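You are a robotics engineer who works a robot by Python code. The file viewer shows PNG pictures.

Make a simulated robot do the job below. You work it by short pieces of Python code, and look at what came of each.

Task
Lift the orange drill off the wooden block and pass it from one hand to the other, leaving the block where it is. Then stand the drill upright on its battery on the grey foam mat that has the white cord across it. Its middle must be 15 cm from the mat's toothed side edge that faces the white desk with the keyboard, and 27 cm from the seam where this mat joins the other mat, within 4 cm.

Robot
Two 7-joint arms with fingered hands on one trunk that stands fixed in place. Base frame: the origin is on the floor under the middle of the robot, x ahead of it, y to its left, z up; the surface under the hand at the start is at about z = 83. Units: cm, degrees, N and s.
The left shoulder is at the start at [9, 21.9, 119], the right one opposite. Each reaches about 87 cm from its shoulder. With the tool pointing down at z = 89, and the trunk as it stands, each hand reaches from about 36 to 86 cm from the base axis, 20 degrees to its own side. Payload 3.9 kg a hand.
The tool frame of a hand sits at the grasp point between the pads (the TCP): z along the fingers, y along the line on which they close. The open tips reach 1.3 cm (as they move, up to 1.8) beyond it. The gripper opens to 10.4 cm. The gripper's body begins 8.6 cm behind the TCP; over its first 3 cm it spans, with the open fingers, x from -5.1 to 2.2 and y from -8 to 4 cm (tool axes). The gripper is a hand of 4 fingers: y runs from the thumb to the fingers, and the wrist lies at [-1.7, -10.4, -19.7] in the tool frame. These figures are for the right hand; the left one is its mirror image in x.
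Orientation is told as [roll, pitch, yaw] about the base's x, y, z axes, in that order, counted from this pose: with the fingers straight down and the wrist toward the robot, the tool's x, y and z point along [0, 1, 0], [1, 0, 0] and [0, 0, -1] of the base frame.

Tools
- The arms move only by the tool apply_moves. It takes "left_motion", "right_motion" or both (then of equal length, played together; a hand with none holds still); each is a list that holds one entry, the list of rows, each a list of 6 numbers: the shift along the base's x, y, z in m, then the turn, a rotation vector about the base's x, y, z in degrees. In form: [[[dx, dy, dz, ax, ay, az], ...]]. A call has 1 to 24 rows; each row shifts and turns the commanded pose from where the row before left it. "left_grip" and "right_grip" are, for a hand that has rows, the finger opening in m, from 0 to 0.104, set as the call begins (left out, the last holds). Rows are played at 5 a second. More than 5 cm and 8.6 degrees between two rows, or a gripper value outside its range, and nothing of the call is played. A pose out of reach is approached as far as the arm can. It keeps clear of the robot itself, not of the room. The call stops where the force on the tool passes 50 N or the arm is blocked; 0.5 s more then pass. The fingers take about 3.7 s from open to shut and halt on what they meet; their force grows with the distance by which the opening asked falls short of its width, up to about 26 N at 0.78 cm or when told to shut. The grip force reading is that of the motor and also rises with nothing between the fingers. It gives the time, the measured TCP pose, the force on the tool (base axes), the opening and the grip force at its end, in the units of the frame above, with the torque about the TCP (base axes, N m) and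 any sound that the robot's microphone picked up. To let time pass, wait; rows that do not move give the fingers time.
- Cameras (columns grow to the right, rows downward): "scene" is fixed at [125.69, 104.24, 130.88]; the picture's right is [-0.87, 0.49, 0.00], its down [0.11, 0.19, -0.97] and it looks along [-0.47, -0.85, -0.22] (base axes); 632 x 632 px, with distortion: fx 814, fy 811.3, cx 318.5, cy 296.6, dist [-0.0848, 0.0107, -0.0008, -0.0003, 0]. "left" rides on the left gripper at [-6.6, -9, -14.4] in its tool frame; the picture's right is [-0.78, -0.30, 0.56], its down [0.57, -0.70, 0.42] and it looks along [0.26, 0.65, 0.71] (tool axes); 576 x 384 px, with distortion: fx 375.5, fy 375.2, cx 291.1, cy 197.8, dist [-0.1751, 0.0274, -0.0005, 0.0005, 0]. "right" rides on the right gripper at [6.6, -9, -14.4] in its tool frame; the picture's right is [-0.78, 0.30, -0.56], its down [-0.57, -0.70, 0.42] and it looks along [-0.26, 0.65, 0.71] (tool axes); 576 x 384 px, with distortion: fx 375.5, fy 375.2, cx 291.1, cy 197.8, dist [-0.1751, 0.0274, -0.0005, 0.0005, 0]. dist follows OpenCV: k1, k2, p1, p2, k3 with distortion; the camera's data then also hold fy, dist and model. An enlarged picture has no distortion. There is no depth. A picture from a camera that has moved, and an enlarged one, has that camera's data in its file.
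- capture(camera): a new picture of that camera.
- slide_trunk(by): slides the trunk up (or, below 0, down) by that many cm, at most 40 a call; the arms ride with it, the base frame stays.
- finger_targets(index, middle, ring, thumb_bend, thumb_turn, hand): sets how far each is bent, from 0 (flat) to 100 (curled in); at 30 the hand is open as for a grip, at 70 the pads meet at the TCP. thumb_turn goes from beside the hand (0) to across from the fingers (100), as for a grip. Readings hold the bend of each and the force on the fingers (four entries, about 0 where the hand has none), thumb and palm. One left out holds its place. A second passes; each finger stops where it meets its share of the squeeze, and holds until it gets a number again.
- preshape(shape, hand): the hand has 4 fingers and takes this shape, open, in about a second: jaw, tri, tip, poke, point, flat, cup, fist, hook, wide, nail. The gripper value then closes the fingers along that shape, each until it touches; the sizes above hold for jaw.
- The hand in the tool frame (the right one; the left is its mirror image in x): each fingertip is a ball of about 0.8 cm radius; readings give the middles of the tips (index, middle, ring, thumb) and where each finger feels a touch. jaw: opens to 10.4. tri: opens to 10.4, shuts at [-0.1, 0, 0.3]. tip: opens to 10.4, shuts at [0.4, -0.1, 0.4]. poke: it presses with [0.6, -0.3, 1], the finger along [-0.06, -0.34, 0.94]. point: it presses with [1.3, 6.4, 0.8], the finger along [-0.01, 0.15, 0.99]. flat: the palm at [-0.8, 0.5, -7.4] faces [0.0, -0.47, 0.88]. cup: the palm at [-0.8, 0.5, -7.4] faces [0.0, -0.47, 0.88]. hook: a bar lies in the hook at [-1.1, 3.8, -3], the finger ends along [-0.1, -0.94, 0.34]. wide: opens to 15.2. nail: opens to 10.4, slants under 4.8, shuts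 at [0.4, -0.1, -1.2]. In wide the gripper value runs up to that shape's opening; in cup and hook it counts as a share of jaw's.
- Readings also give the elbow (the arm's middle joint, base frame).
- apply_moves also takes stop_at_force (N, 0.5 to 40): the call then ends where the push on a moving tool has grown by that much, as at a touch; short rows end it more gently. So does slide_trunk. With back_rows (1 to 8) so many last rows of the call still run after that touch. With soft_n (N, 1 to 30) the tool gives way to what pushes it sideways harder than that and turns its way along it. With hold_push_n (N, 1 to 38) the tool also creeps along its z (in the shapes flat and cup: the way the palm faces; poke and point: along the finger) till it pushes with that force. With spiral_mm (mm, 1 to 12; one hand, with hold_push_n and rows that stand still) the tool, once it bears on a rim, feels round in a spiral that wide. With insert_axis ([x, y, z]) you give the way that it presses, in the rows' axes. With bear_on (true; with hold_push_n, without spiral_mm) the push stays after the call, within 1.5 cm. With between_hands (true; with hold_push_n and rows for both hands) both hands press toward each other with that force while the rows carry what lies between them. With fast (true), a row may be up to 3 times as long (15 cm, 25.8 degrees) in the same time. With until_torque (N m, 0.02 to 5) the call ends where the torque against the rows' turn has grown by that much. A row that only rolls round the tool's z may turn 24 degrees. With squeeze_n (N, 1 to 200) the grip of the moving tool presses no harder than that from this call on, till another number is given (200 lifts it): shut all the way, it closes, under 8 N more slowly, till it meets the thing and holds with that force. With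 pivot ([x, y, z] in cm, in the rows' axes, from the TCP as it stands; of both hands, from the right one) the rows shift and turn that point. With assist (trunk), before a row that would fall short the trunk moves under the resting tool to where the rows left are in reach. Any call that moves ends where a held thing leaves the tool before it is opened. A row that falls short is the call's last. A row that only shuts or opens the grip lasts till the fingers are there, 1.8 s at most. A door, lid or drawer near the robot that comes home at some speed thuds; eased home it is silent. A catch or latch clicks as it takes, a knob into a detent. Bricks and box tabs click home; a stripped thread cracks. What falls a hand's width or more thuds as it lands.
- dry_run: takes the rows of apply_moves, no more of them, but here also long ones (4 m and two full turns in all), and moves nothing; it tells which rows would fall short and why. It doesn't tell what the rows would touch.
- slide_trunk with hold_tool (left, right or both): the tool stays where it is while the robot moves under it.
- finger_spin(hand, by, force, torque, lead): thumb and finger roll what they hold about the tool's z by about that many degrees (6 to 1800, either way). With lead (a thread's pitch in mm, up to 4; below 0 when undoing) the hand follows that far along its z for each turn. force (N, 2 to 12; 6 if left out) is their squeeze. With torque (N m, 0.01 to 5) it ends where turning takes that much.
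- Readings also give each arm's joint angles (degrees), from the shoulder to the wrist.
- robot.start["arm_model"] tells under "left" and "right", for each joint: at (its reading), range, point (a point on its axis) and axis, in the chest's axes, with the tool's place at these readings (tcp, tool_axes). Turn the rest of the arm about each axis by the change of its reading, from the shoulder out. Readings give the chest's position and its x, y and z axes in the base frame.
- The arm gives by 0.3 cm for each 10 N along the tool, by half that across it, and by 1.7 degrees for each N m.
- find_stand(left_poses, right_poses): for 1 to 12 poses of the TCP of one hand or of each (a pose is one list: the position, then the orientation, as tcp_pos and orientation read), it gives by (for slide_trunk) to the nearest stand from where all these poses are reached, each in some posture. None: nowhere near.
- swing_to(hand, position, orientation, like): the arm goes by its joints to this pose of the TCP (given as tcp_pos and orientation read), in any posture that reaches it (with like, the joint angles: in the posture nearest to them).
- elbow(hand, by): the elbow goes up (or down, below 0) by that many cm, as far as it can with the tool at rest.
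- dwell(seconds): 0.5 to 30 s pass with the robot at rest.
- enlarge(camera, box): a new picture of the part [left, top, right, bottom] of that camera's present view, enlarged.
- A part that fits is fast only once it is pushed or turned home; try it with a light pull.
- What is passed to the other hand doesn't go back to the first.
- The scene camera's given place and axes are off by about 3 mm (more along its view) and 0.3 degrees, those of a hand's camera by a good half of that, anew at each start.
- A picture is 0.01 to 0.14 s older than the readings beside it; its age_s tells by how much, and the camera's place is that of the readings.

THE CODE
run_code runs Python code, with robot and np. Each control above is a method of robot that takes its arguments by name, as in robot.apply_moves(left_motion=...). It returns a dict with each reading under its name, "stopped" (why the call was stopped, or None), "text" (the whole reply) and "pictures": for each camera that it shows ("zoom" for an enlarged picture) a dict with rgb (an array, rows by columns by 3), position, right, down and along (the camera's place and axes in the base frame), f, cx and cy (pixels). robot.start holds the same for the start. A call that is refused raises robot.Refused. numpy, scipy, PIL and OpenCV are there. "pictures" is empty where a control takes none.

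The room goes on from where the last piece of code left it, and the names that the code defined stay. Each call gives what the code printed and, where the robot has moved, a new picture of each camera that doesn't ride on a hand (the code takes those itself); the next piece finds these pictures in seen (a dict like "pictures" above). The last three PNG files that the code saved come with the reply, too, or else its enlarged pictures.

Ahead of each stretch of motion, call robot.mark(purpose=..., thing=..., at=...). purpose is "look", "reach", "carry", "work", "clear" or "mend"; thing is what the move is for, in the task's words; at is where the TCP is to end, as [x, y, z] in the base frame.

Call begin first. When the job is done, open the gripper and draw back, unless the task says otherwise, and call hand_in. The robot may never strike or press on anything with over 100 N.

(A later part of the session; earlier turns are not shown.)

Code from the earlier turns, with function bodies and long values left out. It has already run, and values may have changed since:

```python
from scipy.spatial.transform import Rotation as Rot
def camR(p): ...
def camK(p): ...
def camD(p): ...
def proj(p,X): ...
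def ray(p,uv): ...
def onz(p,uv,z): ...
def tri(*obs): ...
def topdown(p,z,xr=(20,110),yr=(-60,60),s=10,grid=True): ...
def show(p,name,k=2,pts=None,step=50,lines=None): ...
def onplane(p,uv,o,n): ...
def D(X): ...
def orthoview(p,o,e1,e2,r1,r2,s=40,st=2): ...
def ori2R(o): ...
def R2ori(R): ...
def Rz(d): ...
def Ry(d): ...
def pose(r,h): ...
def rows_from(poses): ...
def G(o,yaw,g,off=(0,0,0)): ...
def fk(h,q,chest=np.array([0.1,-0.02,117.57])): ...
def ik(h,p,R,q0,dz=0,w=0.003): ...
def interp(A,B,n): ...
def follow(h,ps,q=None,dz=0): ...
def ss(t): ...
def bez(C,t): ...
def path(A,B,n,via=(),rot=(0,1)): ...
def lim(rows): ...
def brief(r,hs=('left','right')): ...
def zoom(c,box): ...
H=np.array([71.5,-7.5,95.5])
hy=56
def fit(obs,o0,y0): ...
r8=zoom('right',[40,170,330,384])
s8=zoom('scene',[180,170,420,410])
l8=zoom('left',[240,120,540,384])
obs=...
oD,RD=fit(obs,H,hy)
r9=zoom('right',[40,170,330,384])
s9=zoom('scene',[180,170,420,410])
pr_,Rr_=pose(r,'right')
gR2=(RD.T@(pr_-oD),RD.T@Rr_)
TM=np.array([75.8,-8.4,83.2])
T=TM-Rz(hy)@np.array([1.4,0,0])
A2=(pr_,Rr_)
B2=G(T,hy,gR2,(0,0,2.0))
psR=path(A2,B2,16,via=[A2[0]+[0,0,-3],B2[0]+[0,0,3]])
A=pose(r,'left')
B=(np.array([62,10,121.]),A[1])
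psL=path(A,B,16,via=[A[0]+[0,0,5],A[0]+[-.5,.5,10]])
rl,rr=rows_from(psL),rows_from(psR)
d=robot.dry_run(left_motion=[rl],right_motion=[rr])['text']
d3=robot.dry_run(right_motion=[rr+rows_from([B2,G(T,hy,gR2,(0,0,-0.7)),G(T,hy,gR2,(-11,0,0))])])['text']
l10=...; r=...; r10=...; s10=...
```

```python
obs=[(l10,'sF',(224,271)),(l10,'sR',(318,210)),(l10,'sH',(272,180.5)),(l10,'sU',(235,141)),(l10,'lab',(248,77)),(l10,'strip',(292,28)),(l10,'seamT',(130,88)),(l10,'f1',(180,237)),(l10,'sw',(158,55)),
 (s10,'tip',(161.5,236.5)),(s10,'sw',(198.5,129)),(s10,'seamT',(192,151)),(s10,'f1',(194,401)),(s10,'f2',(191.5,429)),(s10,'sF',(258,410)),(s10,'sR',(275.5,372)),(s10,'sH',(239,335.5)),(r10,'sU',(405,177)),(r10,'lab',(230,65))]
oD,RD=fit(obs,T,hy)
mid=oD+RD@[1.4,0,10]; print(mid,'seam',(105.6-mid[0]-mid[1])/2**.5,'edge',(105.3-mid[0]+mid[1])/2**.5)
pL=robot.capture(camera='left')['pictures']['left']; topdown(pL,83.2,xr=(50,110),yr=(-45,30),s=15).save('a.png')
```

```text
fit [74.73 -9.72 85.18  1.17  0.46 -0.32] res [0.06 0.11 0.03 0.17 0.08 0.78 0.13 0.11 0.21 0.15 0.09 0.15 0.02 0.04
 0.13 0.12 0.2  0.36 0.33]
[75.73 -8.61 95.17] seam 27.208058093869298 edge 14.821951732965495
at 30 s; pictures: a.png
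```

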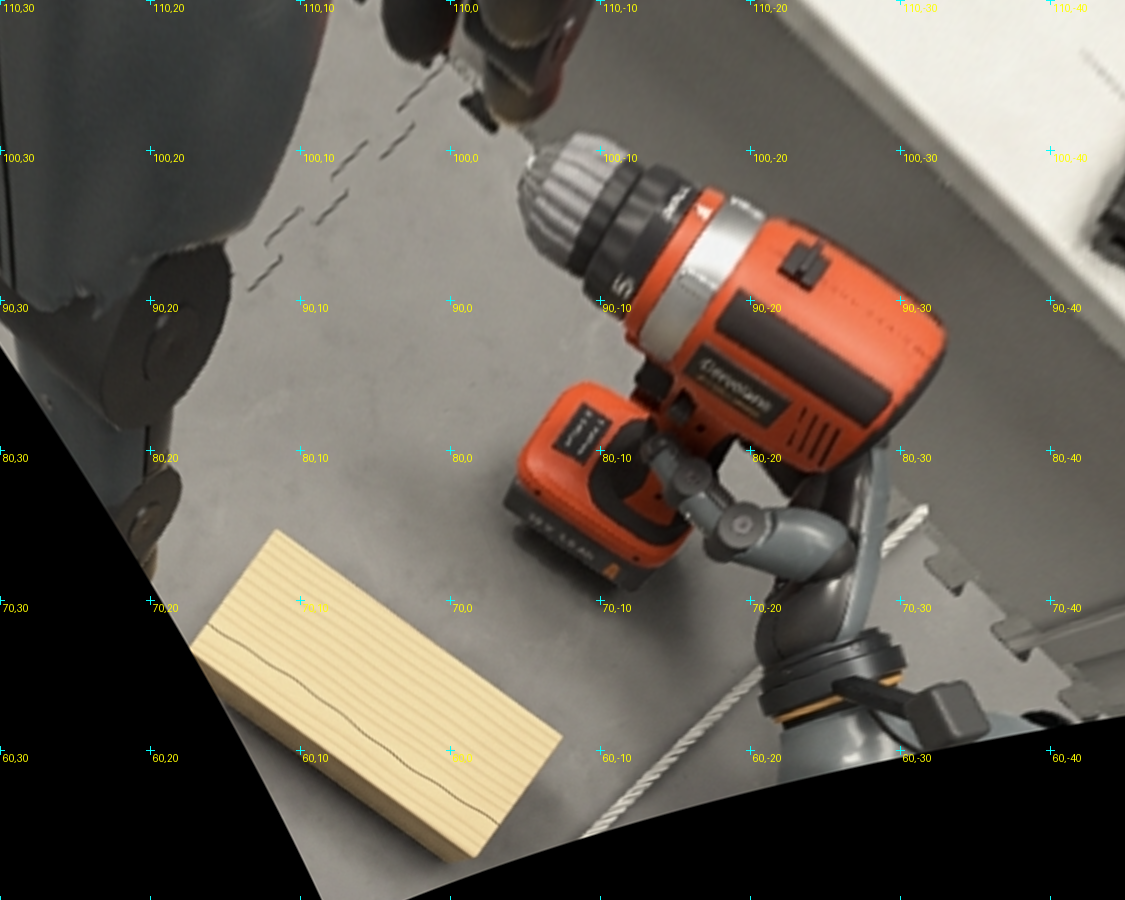

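```python
oD,RD=fit([o for o in obs if o[1]!='strip'],T,hy)
A=pose(r,'right')
tilt=np.cross(RD[:,2],[0,0,1.]); Rc=Rot.from_rotvec(tilt).as_matrix()
dz=oD[2]-83.2+0.25
fr=np.cumsum([0,.12,.18,.18,.15,.11,.08,.06,.04,.04,.04])
ps=[(A[0]+np.array([-0.1,0.1,0])*min(1,f/.6)+[0,0,-dz*f],Rot.from_rotvec(tilt*min(1,f/.6)).as_matrix()@A[1]) for f in fr]
robot.mark(purpose='carry',thing='orange drill',at=ps[-1][0].tolist())
r=robot.apply_moves(right_motion=[rows_from(ps)],stop_at_force=9); brief(r,['right'])
s11=zoom('scene',[170,260,350,440]); show(s11,'b.png')
l11=zoom('left',[310,90,550,260]); show(l11,'c.png')
```

```text
fit [74.73 -9.7  85.16  0.96  0.42 -1.02] res [0.06 0.04 0.04 0.12 0.05 0.08 0.13 0.15 0.11 0.18 0.19 0.02 0.04 0.13
 0.18 0.26 0.29 0.21]
t 32.1 stopped None
   right_tcp_pos: [74.99, -9.62, 93.42]
   right_orientation: [90.6, -0.2, -34.5]
   right_force: [0.8, 1.1, 0.6]
   right_torque: [-0.13, -0.01, 0.0]
   right_opening: 2.45
   right_grip_force: 26.5
   right_shape: jaw
   right_bend: [60.0, 60.0, 60.0, 60.0, 100.0]
   right_finger forces: [17.3, 5.1, 3.2, 0.0, 25.7, 0.0]
   right_fingertips: [[0.9, 1.95, 0.44], [-1.14, 2.13, 0.28], [-3.21, 2.09, 0.03], [0.12, -2.3, 0.32]]
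   right_touch: [[0.92, 1.58, 0.31], [-1.13, 1.62, 0.28], [-3.15, 1.59, -0.07], [0.18, -1.81, 0.15]]
   right_joint angles: [30.0, 31.1, -27.9, 67.6, -140.6, -6.4, -88.2]
   right_elbow: [24.52, -34.32, 97.44]
   right joints allow a turn about the tool's z of: [140.0, -60.0]
   chest position: [0.14, -0.02, 117.68]
at 33 s; pictures: scene, b.png, c.png
```

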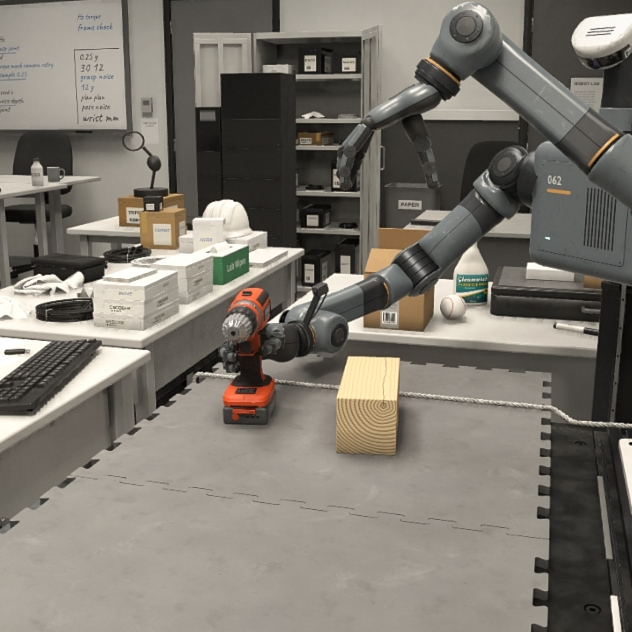

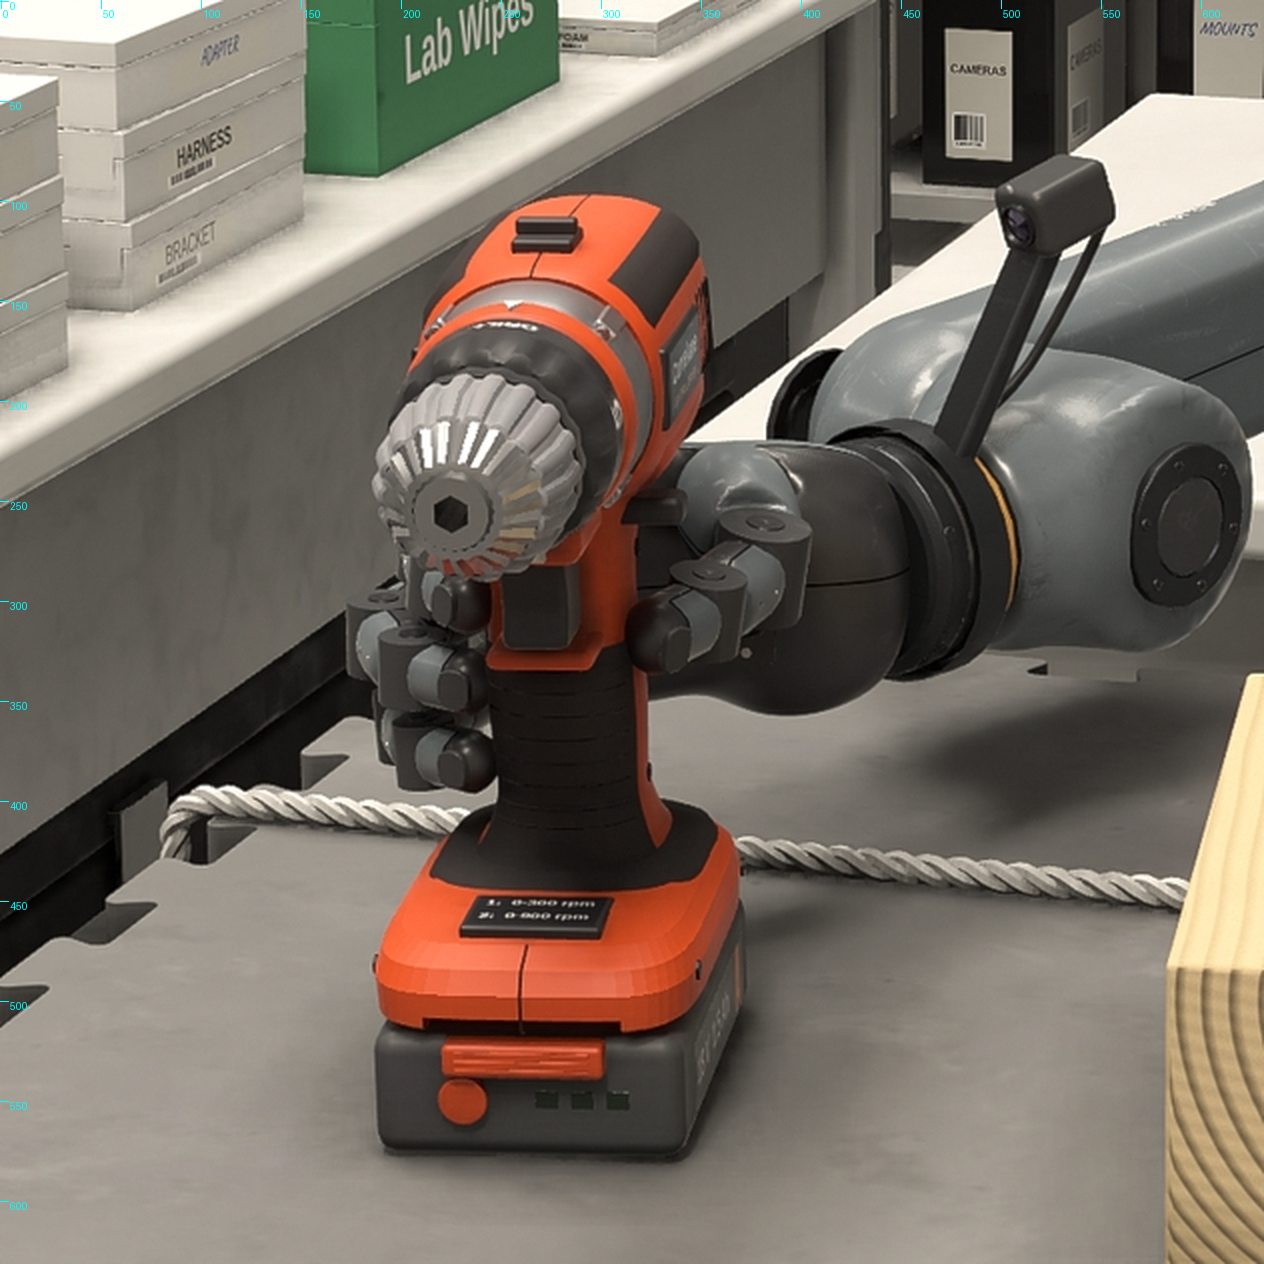

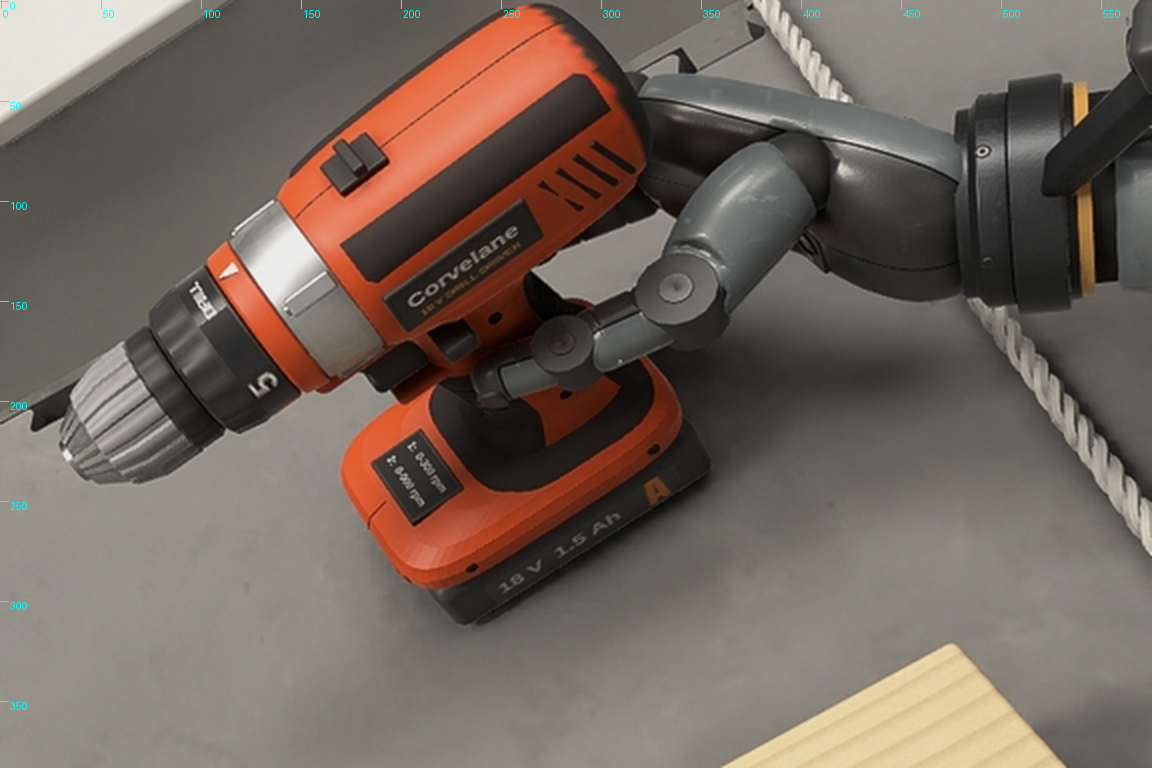

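```python
robot.mark(purpose='clear',thing='orange drill',at=list(r['right_tcp_pos']))
r=robot.apply_moves(right_motion=[[[0]*6]],right_grip=0.09); brief(r,['right'])
s12=zoom('scene',[170,260,350,440]); show(s12,'b.png')
l12=zoom('left',[310,90,550,260]); show(l12,'c.png')
```

```text
t 35.3 stopped None
   right_tcp_pos: [75.14, -9.61, 93.39]
   right_orientation: [90.8, -0.1, -34.6]
   right_force: [-0.2, -1.1, 0.7]
   right_mean force: [-0.49, 0.04, -0.66]
   right_torque: [0.02, 0.0, -0.01]
   right_opening: 8.93
   right_grip_force: 0.1
   right_shape: jaw
   right_bend: [35.0, 36.0, 36.0, 36.0, 98.0]
   right_finger forces: [0.1, 0.0, 0.1, 0.0, 0.0, 0.0]
   right_fingertips: [[1.17, 5.18, 0.4], [-1.03, 5.31, 0.42], [-3.42, 5.22, 0.04], [0.01, -5.32, 0.31]]
   right_joint angles: [30.5, 31.2, -28.3, 66.9, -140.5, -6.7, -87.8]
   right_elbow: [24.61, -34.58, 97.27]
   right joints allow a turn about the tool's z of: [130.0, -60.0]
   chest position: [-0.06, -0.11, 117.64]
at 36 s; pictures: scene, b.png, c.png
```

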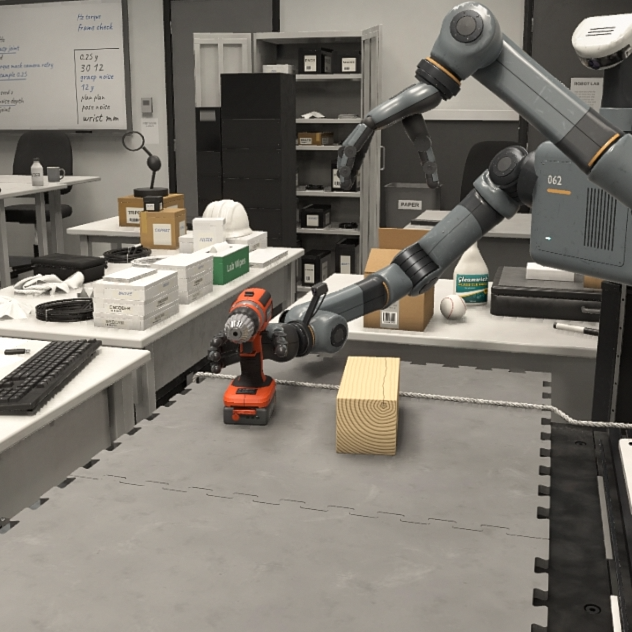

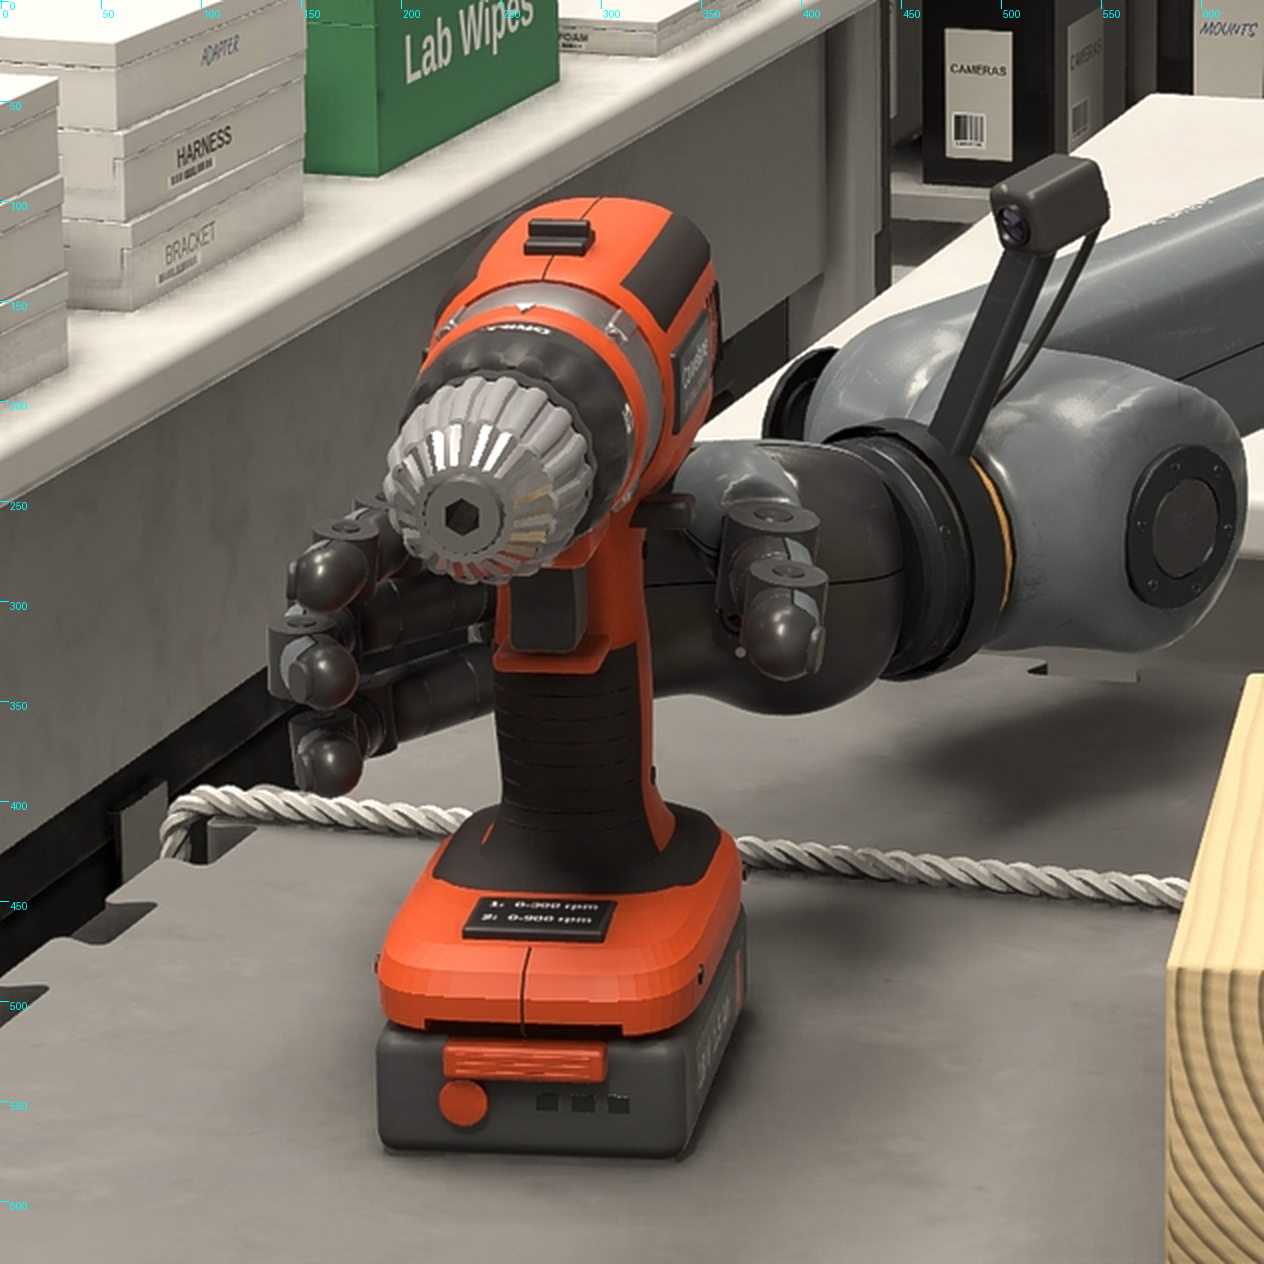

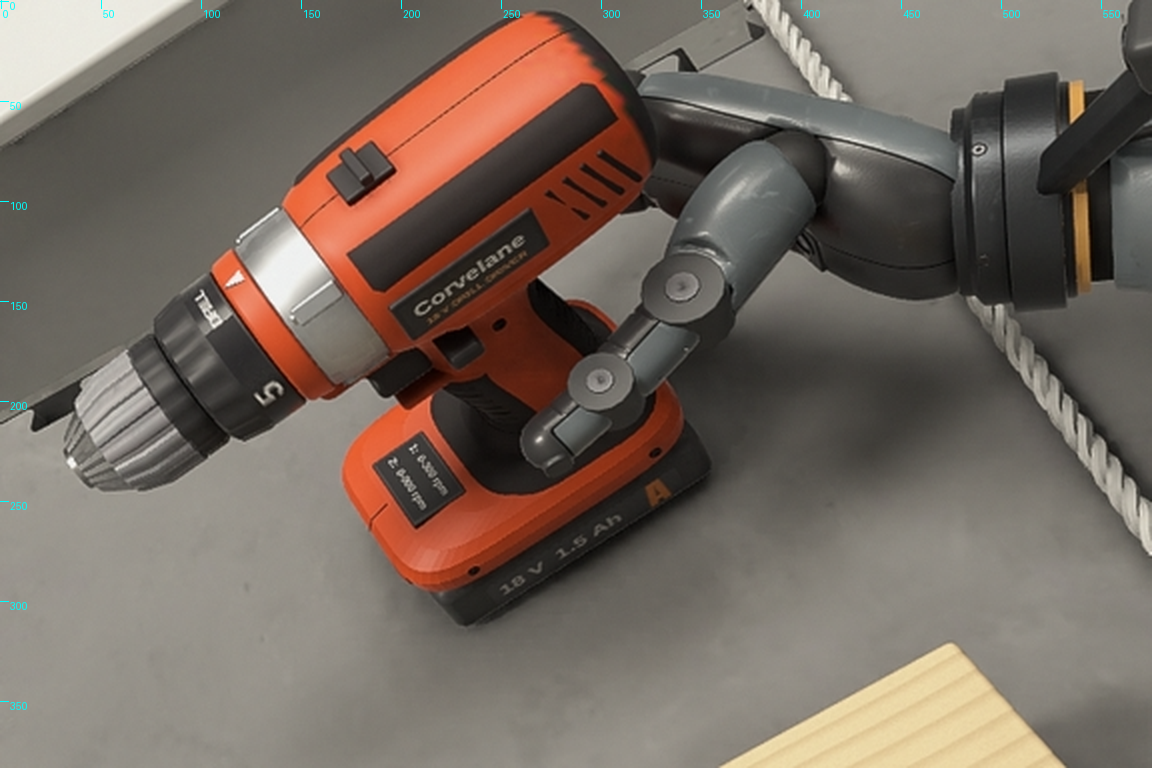

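```python
A=pose(r,'right'); ad=Rz(55.4)[:,0]; up=np.array([0,0,1.])
B=(A[0]-19*ad+11*up,A[1])
ps=path(A,B,15,via=[A[0]-8*ad,A[0]-14*ad,A[0]-18*ad+3*up]); rr=rows_from(ps); print(lim(rr))
print([(round((p-A[0])@ad,1),round(p[2]-A[0][2],1)) for p,_ in ps])
d=robot.dry_run(right_motion=[rr])['text']; print(d)
if d.startswith('every'):
    robot.mark(purpose='clear',thing='orange drill',at=B[0].tolist())
    r=robot.apply_moves(right_motion=[rr],right_grip=0.104); brief(r,['right'])
    s13=zoom('scene',[170,260,350,440]); show(s13,'b.png')
    l13=zoom('left',[310,90,550,260]); show(l13,'c.png')
    s14=zoom('scene',[300,330,440,470]); show(s14,'a.png',k=1,pts=[[71.07,11.25,91.63],[64.35,16.16,91.66],[64.06,15.92,83.25]])
```

```text
(np.float64(2.296736506516558), np.float64(0.0))
[(np.float64(0.0), np.float64(0.0)), (np.float64(-0.4), np.float64(0.0)), (np.float64(-1.5), np.float64(0.0)), (np.float64(-3.2), np.float64(0.0)), (np.float64(-5.2), np.float64(0.1)), (np.float64(-7.5), np.float64(0.2)), (np.float64(-9.8), np.float64(0.5)), (np.float64(-11.9), np.float64(1.1)), (np.float64(-13.9), np.float64(1.9)), (np.float64(-15.5), np.float64(3.1)), (np.float64(-16.8), np.float64(4.6)), (np.float64(-17.8), np.float64(6.3)), (np.float64(-18.4), np.float64(8.0)), (np.float64(-18.8), np.float64(9.5)), (np.float64(-18.9), np.float64(10.6)), (np.float64(-19.0), np.float64(11.0))]
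every row is in reach
right fingertips at the last pose, as now bent (base frame): [[68.8, -28.0, 105.5], [68.9, -28.0, 103.2], [68.6, -28.2, 100.9], [60.0, -22.0, 104.3]]
t 41.4 stopped None
   right_tcp_pos: [64.11, -25.37, 104.32]
   right_orientation: [90.8, -0.1, -34.6]
   right_force: [0.7, 0.3, -0.2]
   right_torque: [0.01, 0.01, -0.06]
   right_opening: 9.74
   right_grip_force: 0.1
   right_shape: jaw
   right_bend: [31.0, 30.0, 30.0, 9.0, 98.0]
   right_finger forces: [0.1, 0.0, 0.1, 0.0, 0.0, 0.0]
   right_fingertips: [[1.2, 5.9, 0.32], [-1.06, 5.96, 0.38], [-3.43, 5.86, 0.01], [0.04, -5.95, 0.07]]
   right_joint angles: [9.0, 69.0, -17.1, 99.2, -123.9, -4.8, -77.3]
   right_elbow: [13.07, -48.86, 107.03]
   right joints allow a turn about the tool's z of: [20.0, -150.0]
   chest position: [-0.07, -0.12, 117.64]
at 42 s; pictures: scene, b.png, c.png, a.png
```

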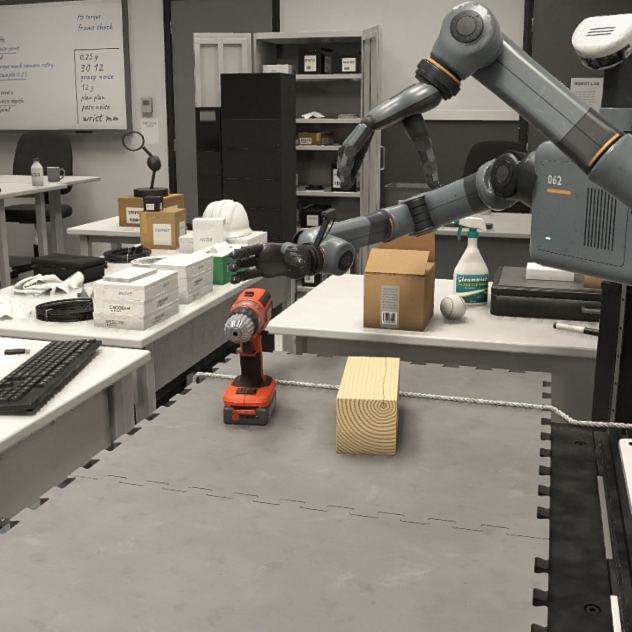

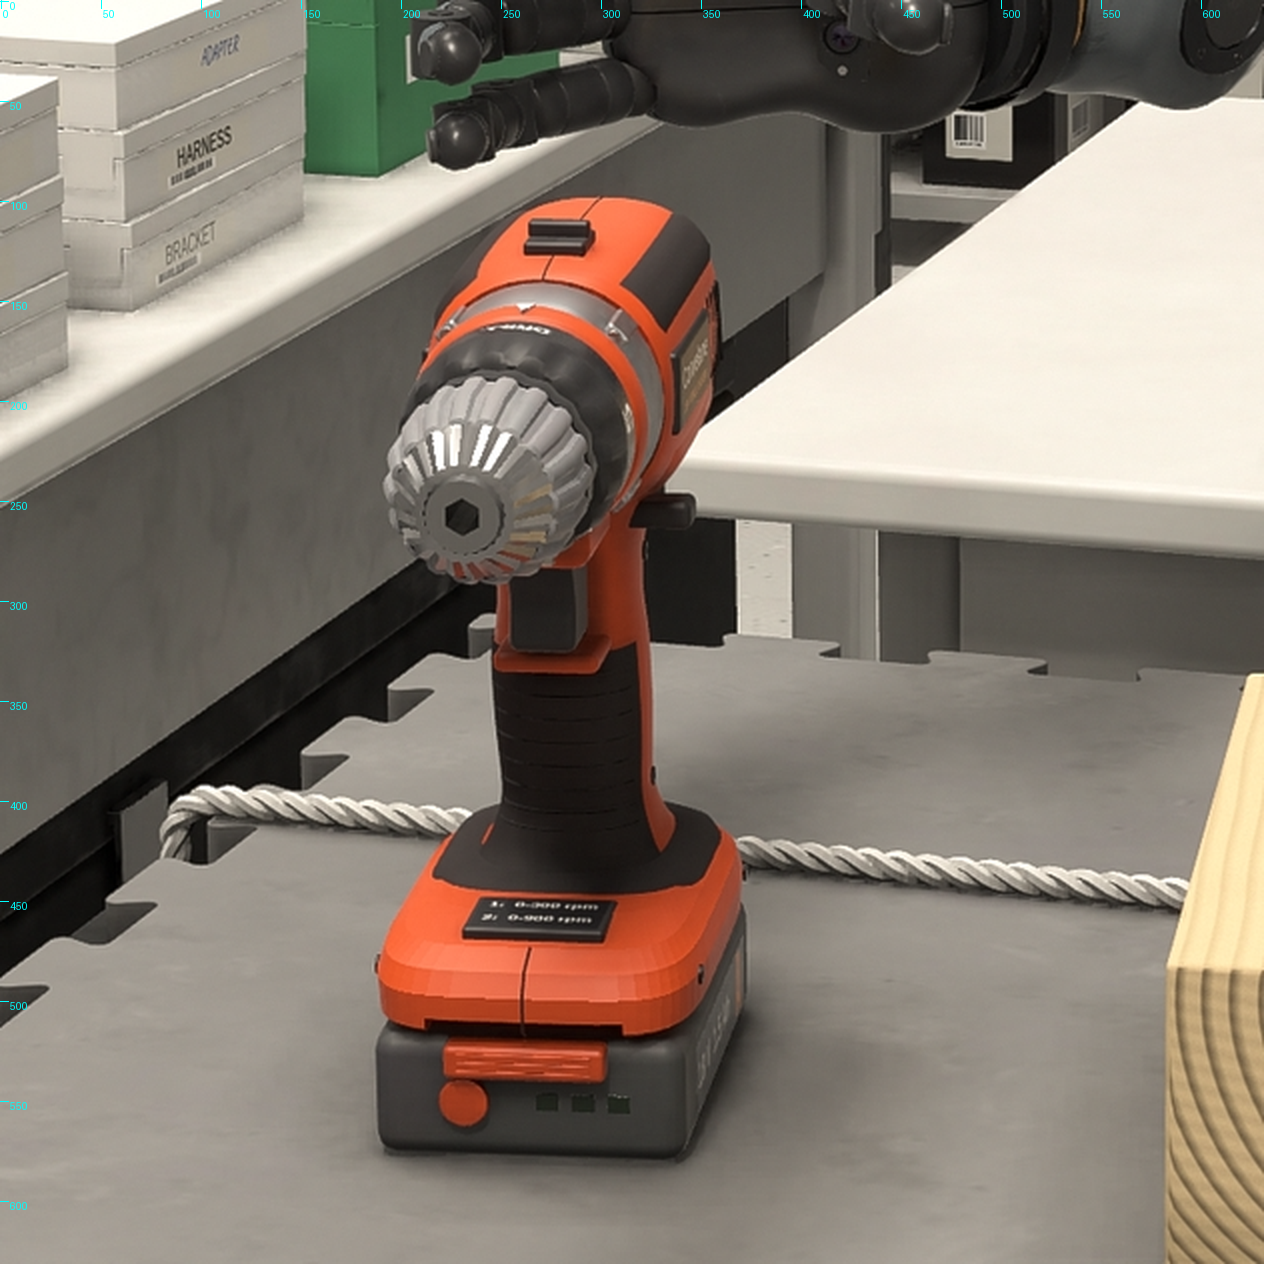

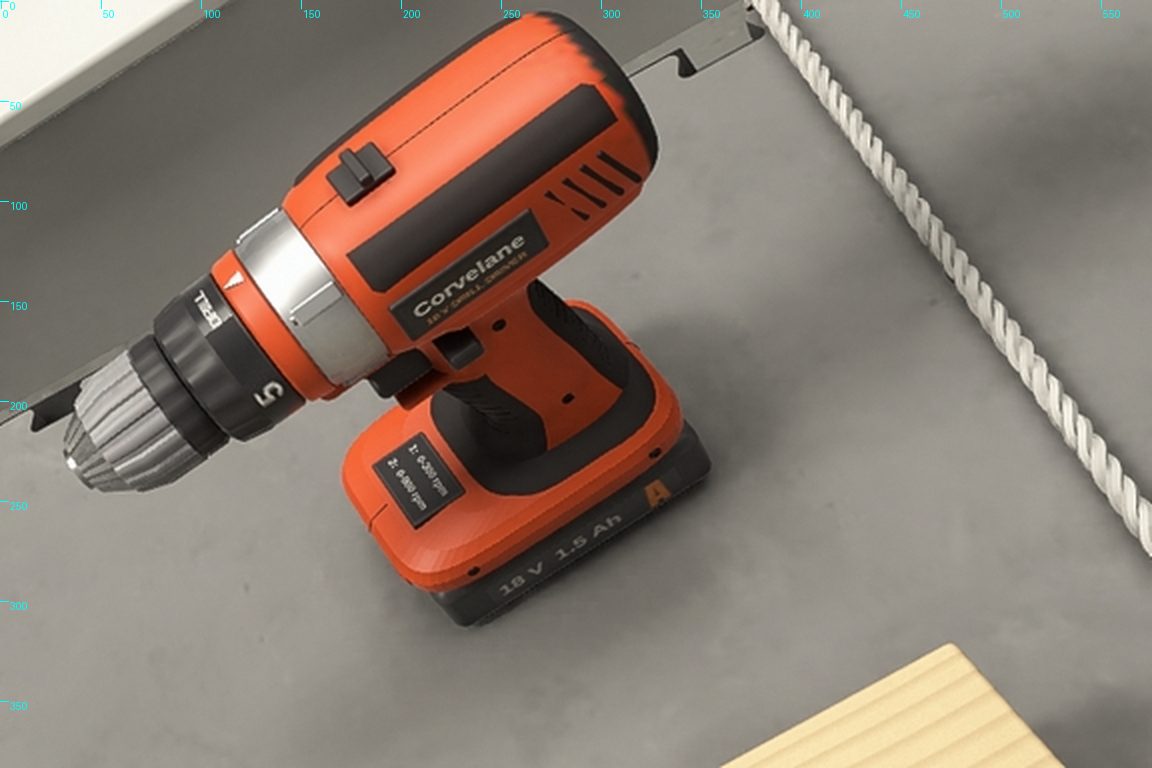

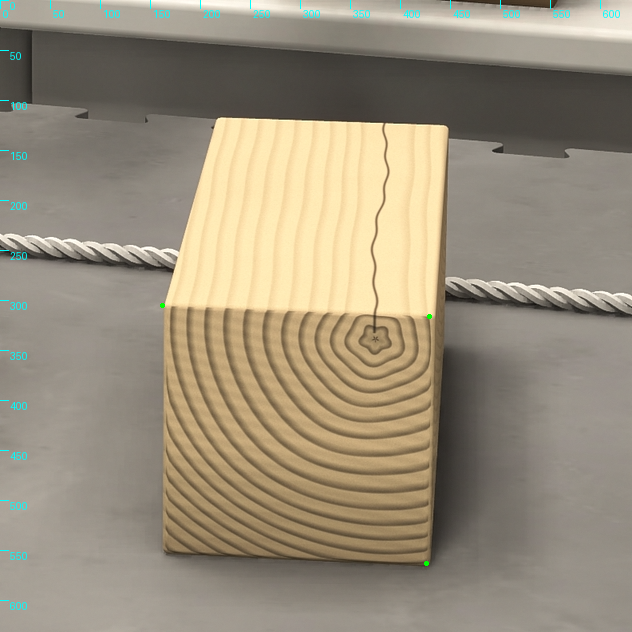

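```python
obs=[(l13,'sF',(237,285)),(l13,'sR',(328,226)),(l13,'sH',(283.5,199)),(l13,'sU',(249,162)),(l13,'lab',(265,104)),(l13,'seamT',(148,113)),(l13,'f1',(193,252)),(l13,'sw',(178,82)),
 (s13,'tip',(231,258)),(s13,'sw',(280,111)),(s13,'seamT',(272,140)),(s13,'f1',(264.5,474)),(s13,'f2',(261.5,512)),(s13,'sF',(350,487)),(s13,'sR',(372,437)),(s13,'sH',(326.5,387))]
oD,RD=fit(obs,T,hy)
for a in (0.7,1.4,2.4):
    mid=oD+RD@[a,0,10]; print(a,mid,'seam',round((105.6-mid[0]-mid[1])/2**.5,1),'edge mid/outer',round((105.3-mid[0]+mid[1])/2**.5,1),round((106.3-mid[0]+mid[1])/2**.5,1))
```

```text
fit [74.64 -9.55 83.1  -0.26  0.08 -0.3 ] res [0.09 0.07 0.07 0.1  0.03 0.07 0.19 0.19 0.11 0.1  0.07 0.05 0.02 0.15
 0.14 0.17]
0.7 [75.01 -8.94 93.1 ] seam 28.0 edge mid/outer 15.1 15.8
1.4 [75.4  -8.36 93.1 ] seam 27.3 edge mid/outer 15.2 15.9
2.4 [75.96 -7.53 93.09] seam 26.3 edge mid/outer 15.4 16.1
at 42 s; pictures: none, as the robot has not moved
```

Request:
hand_in()

```text
Handed in.
```

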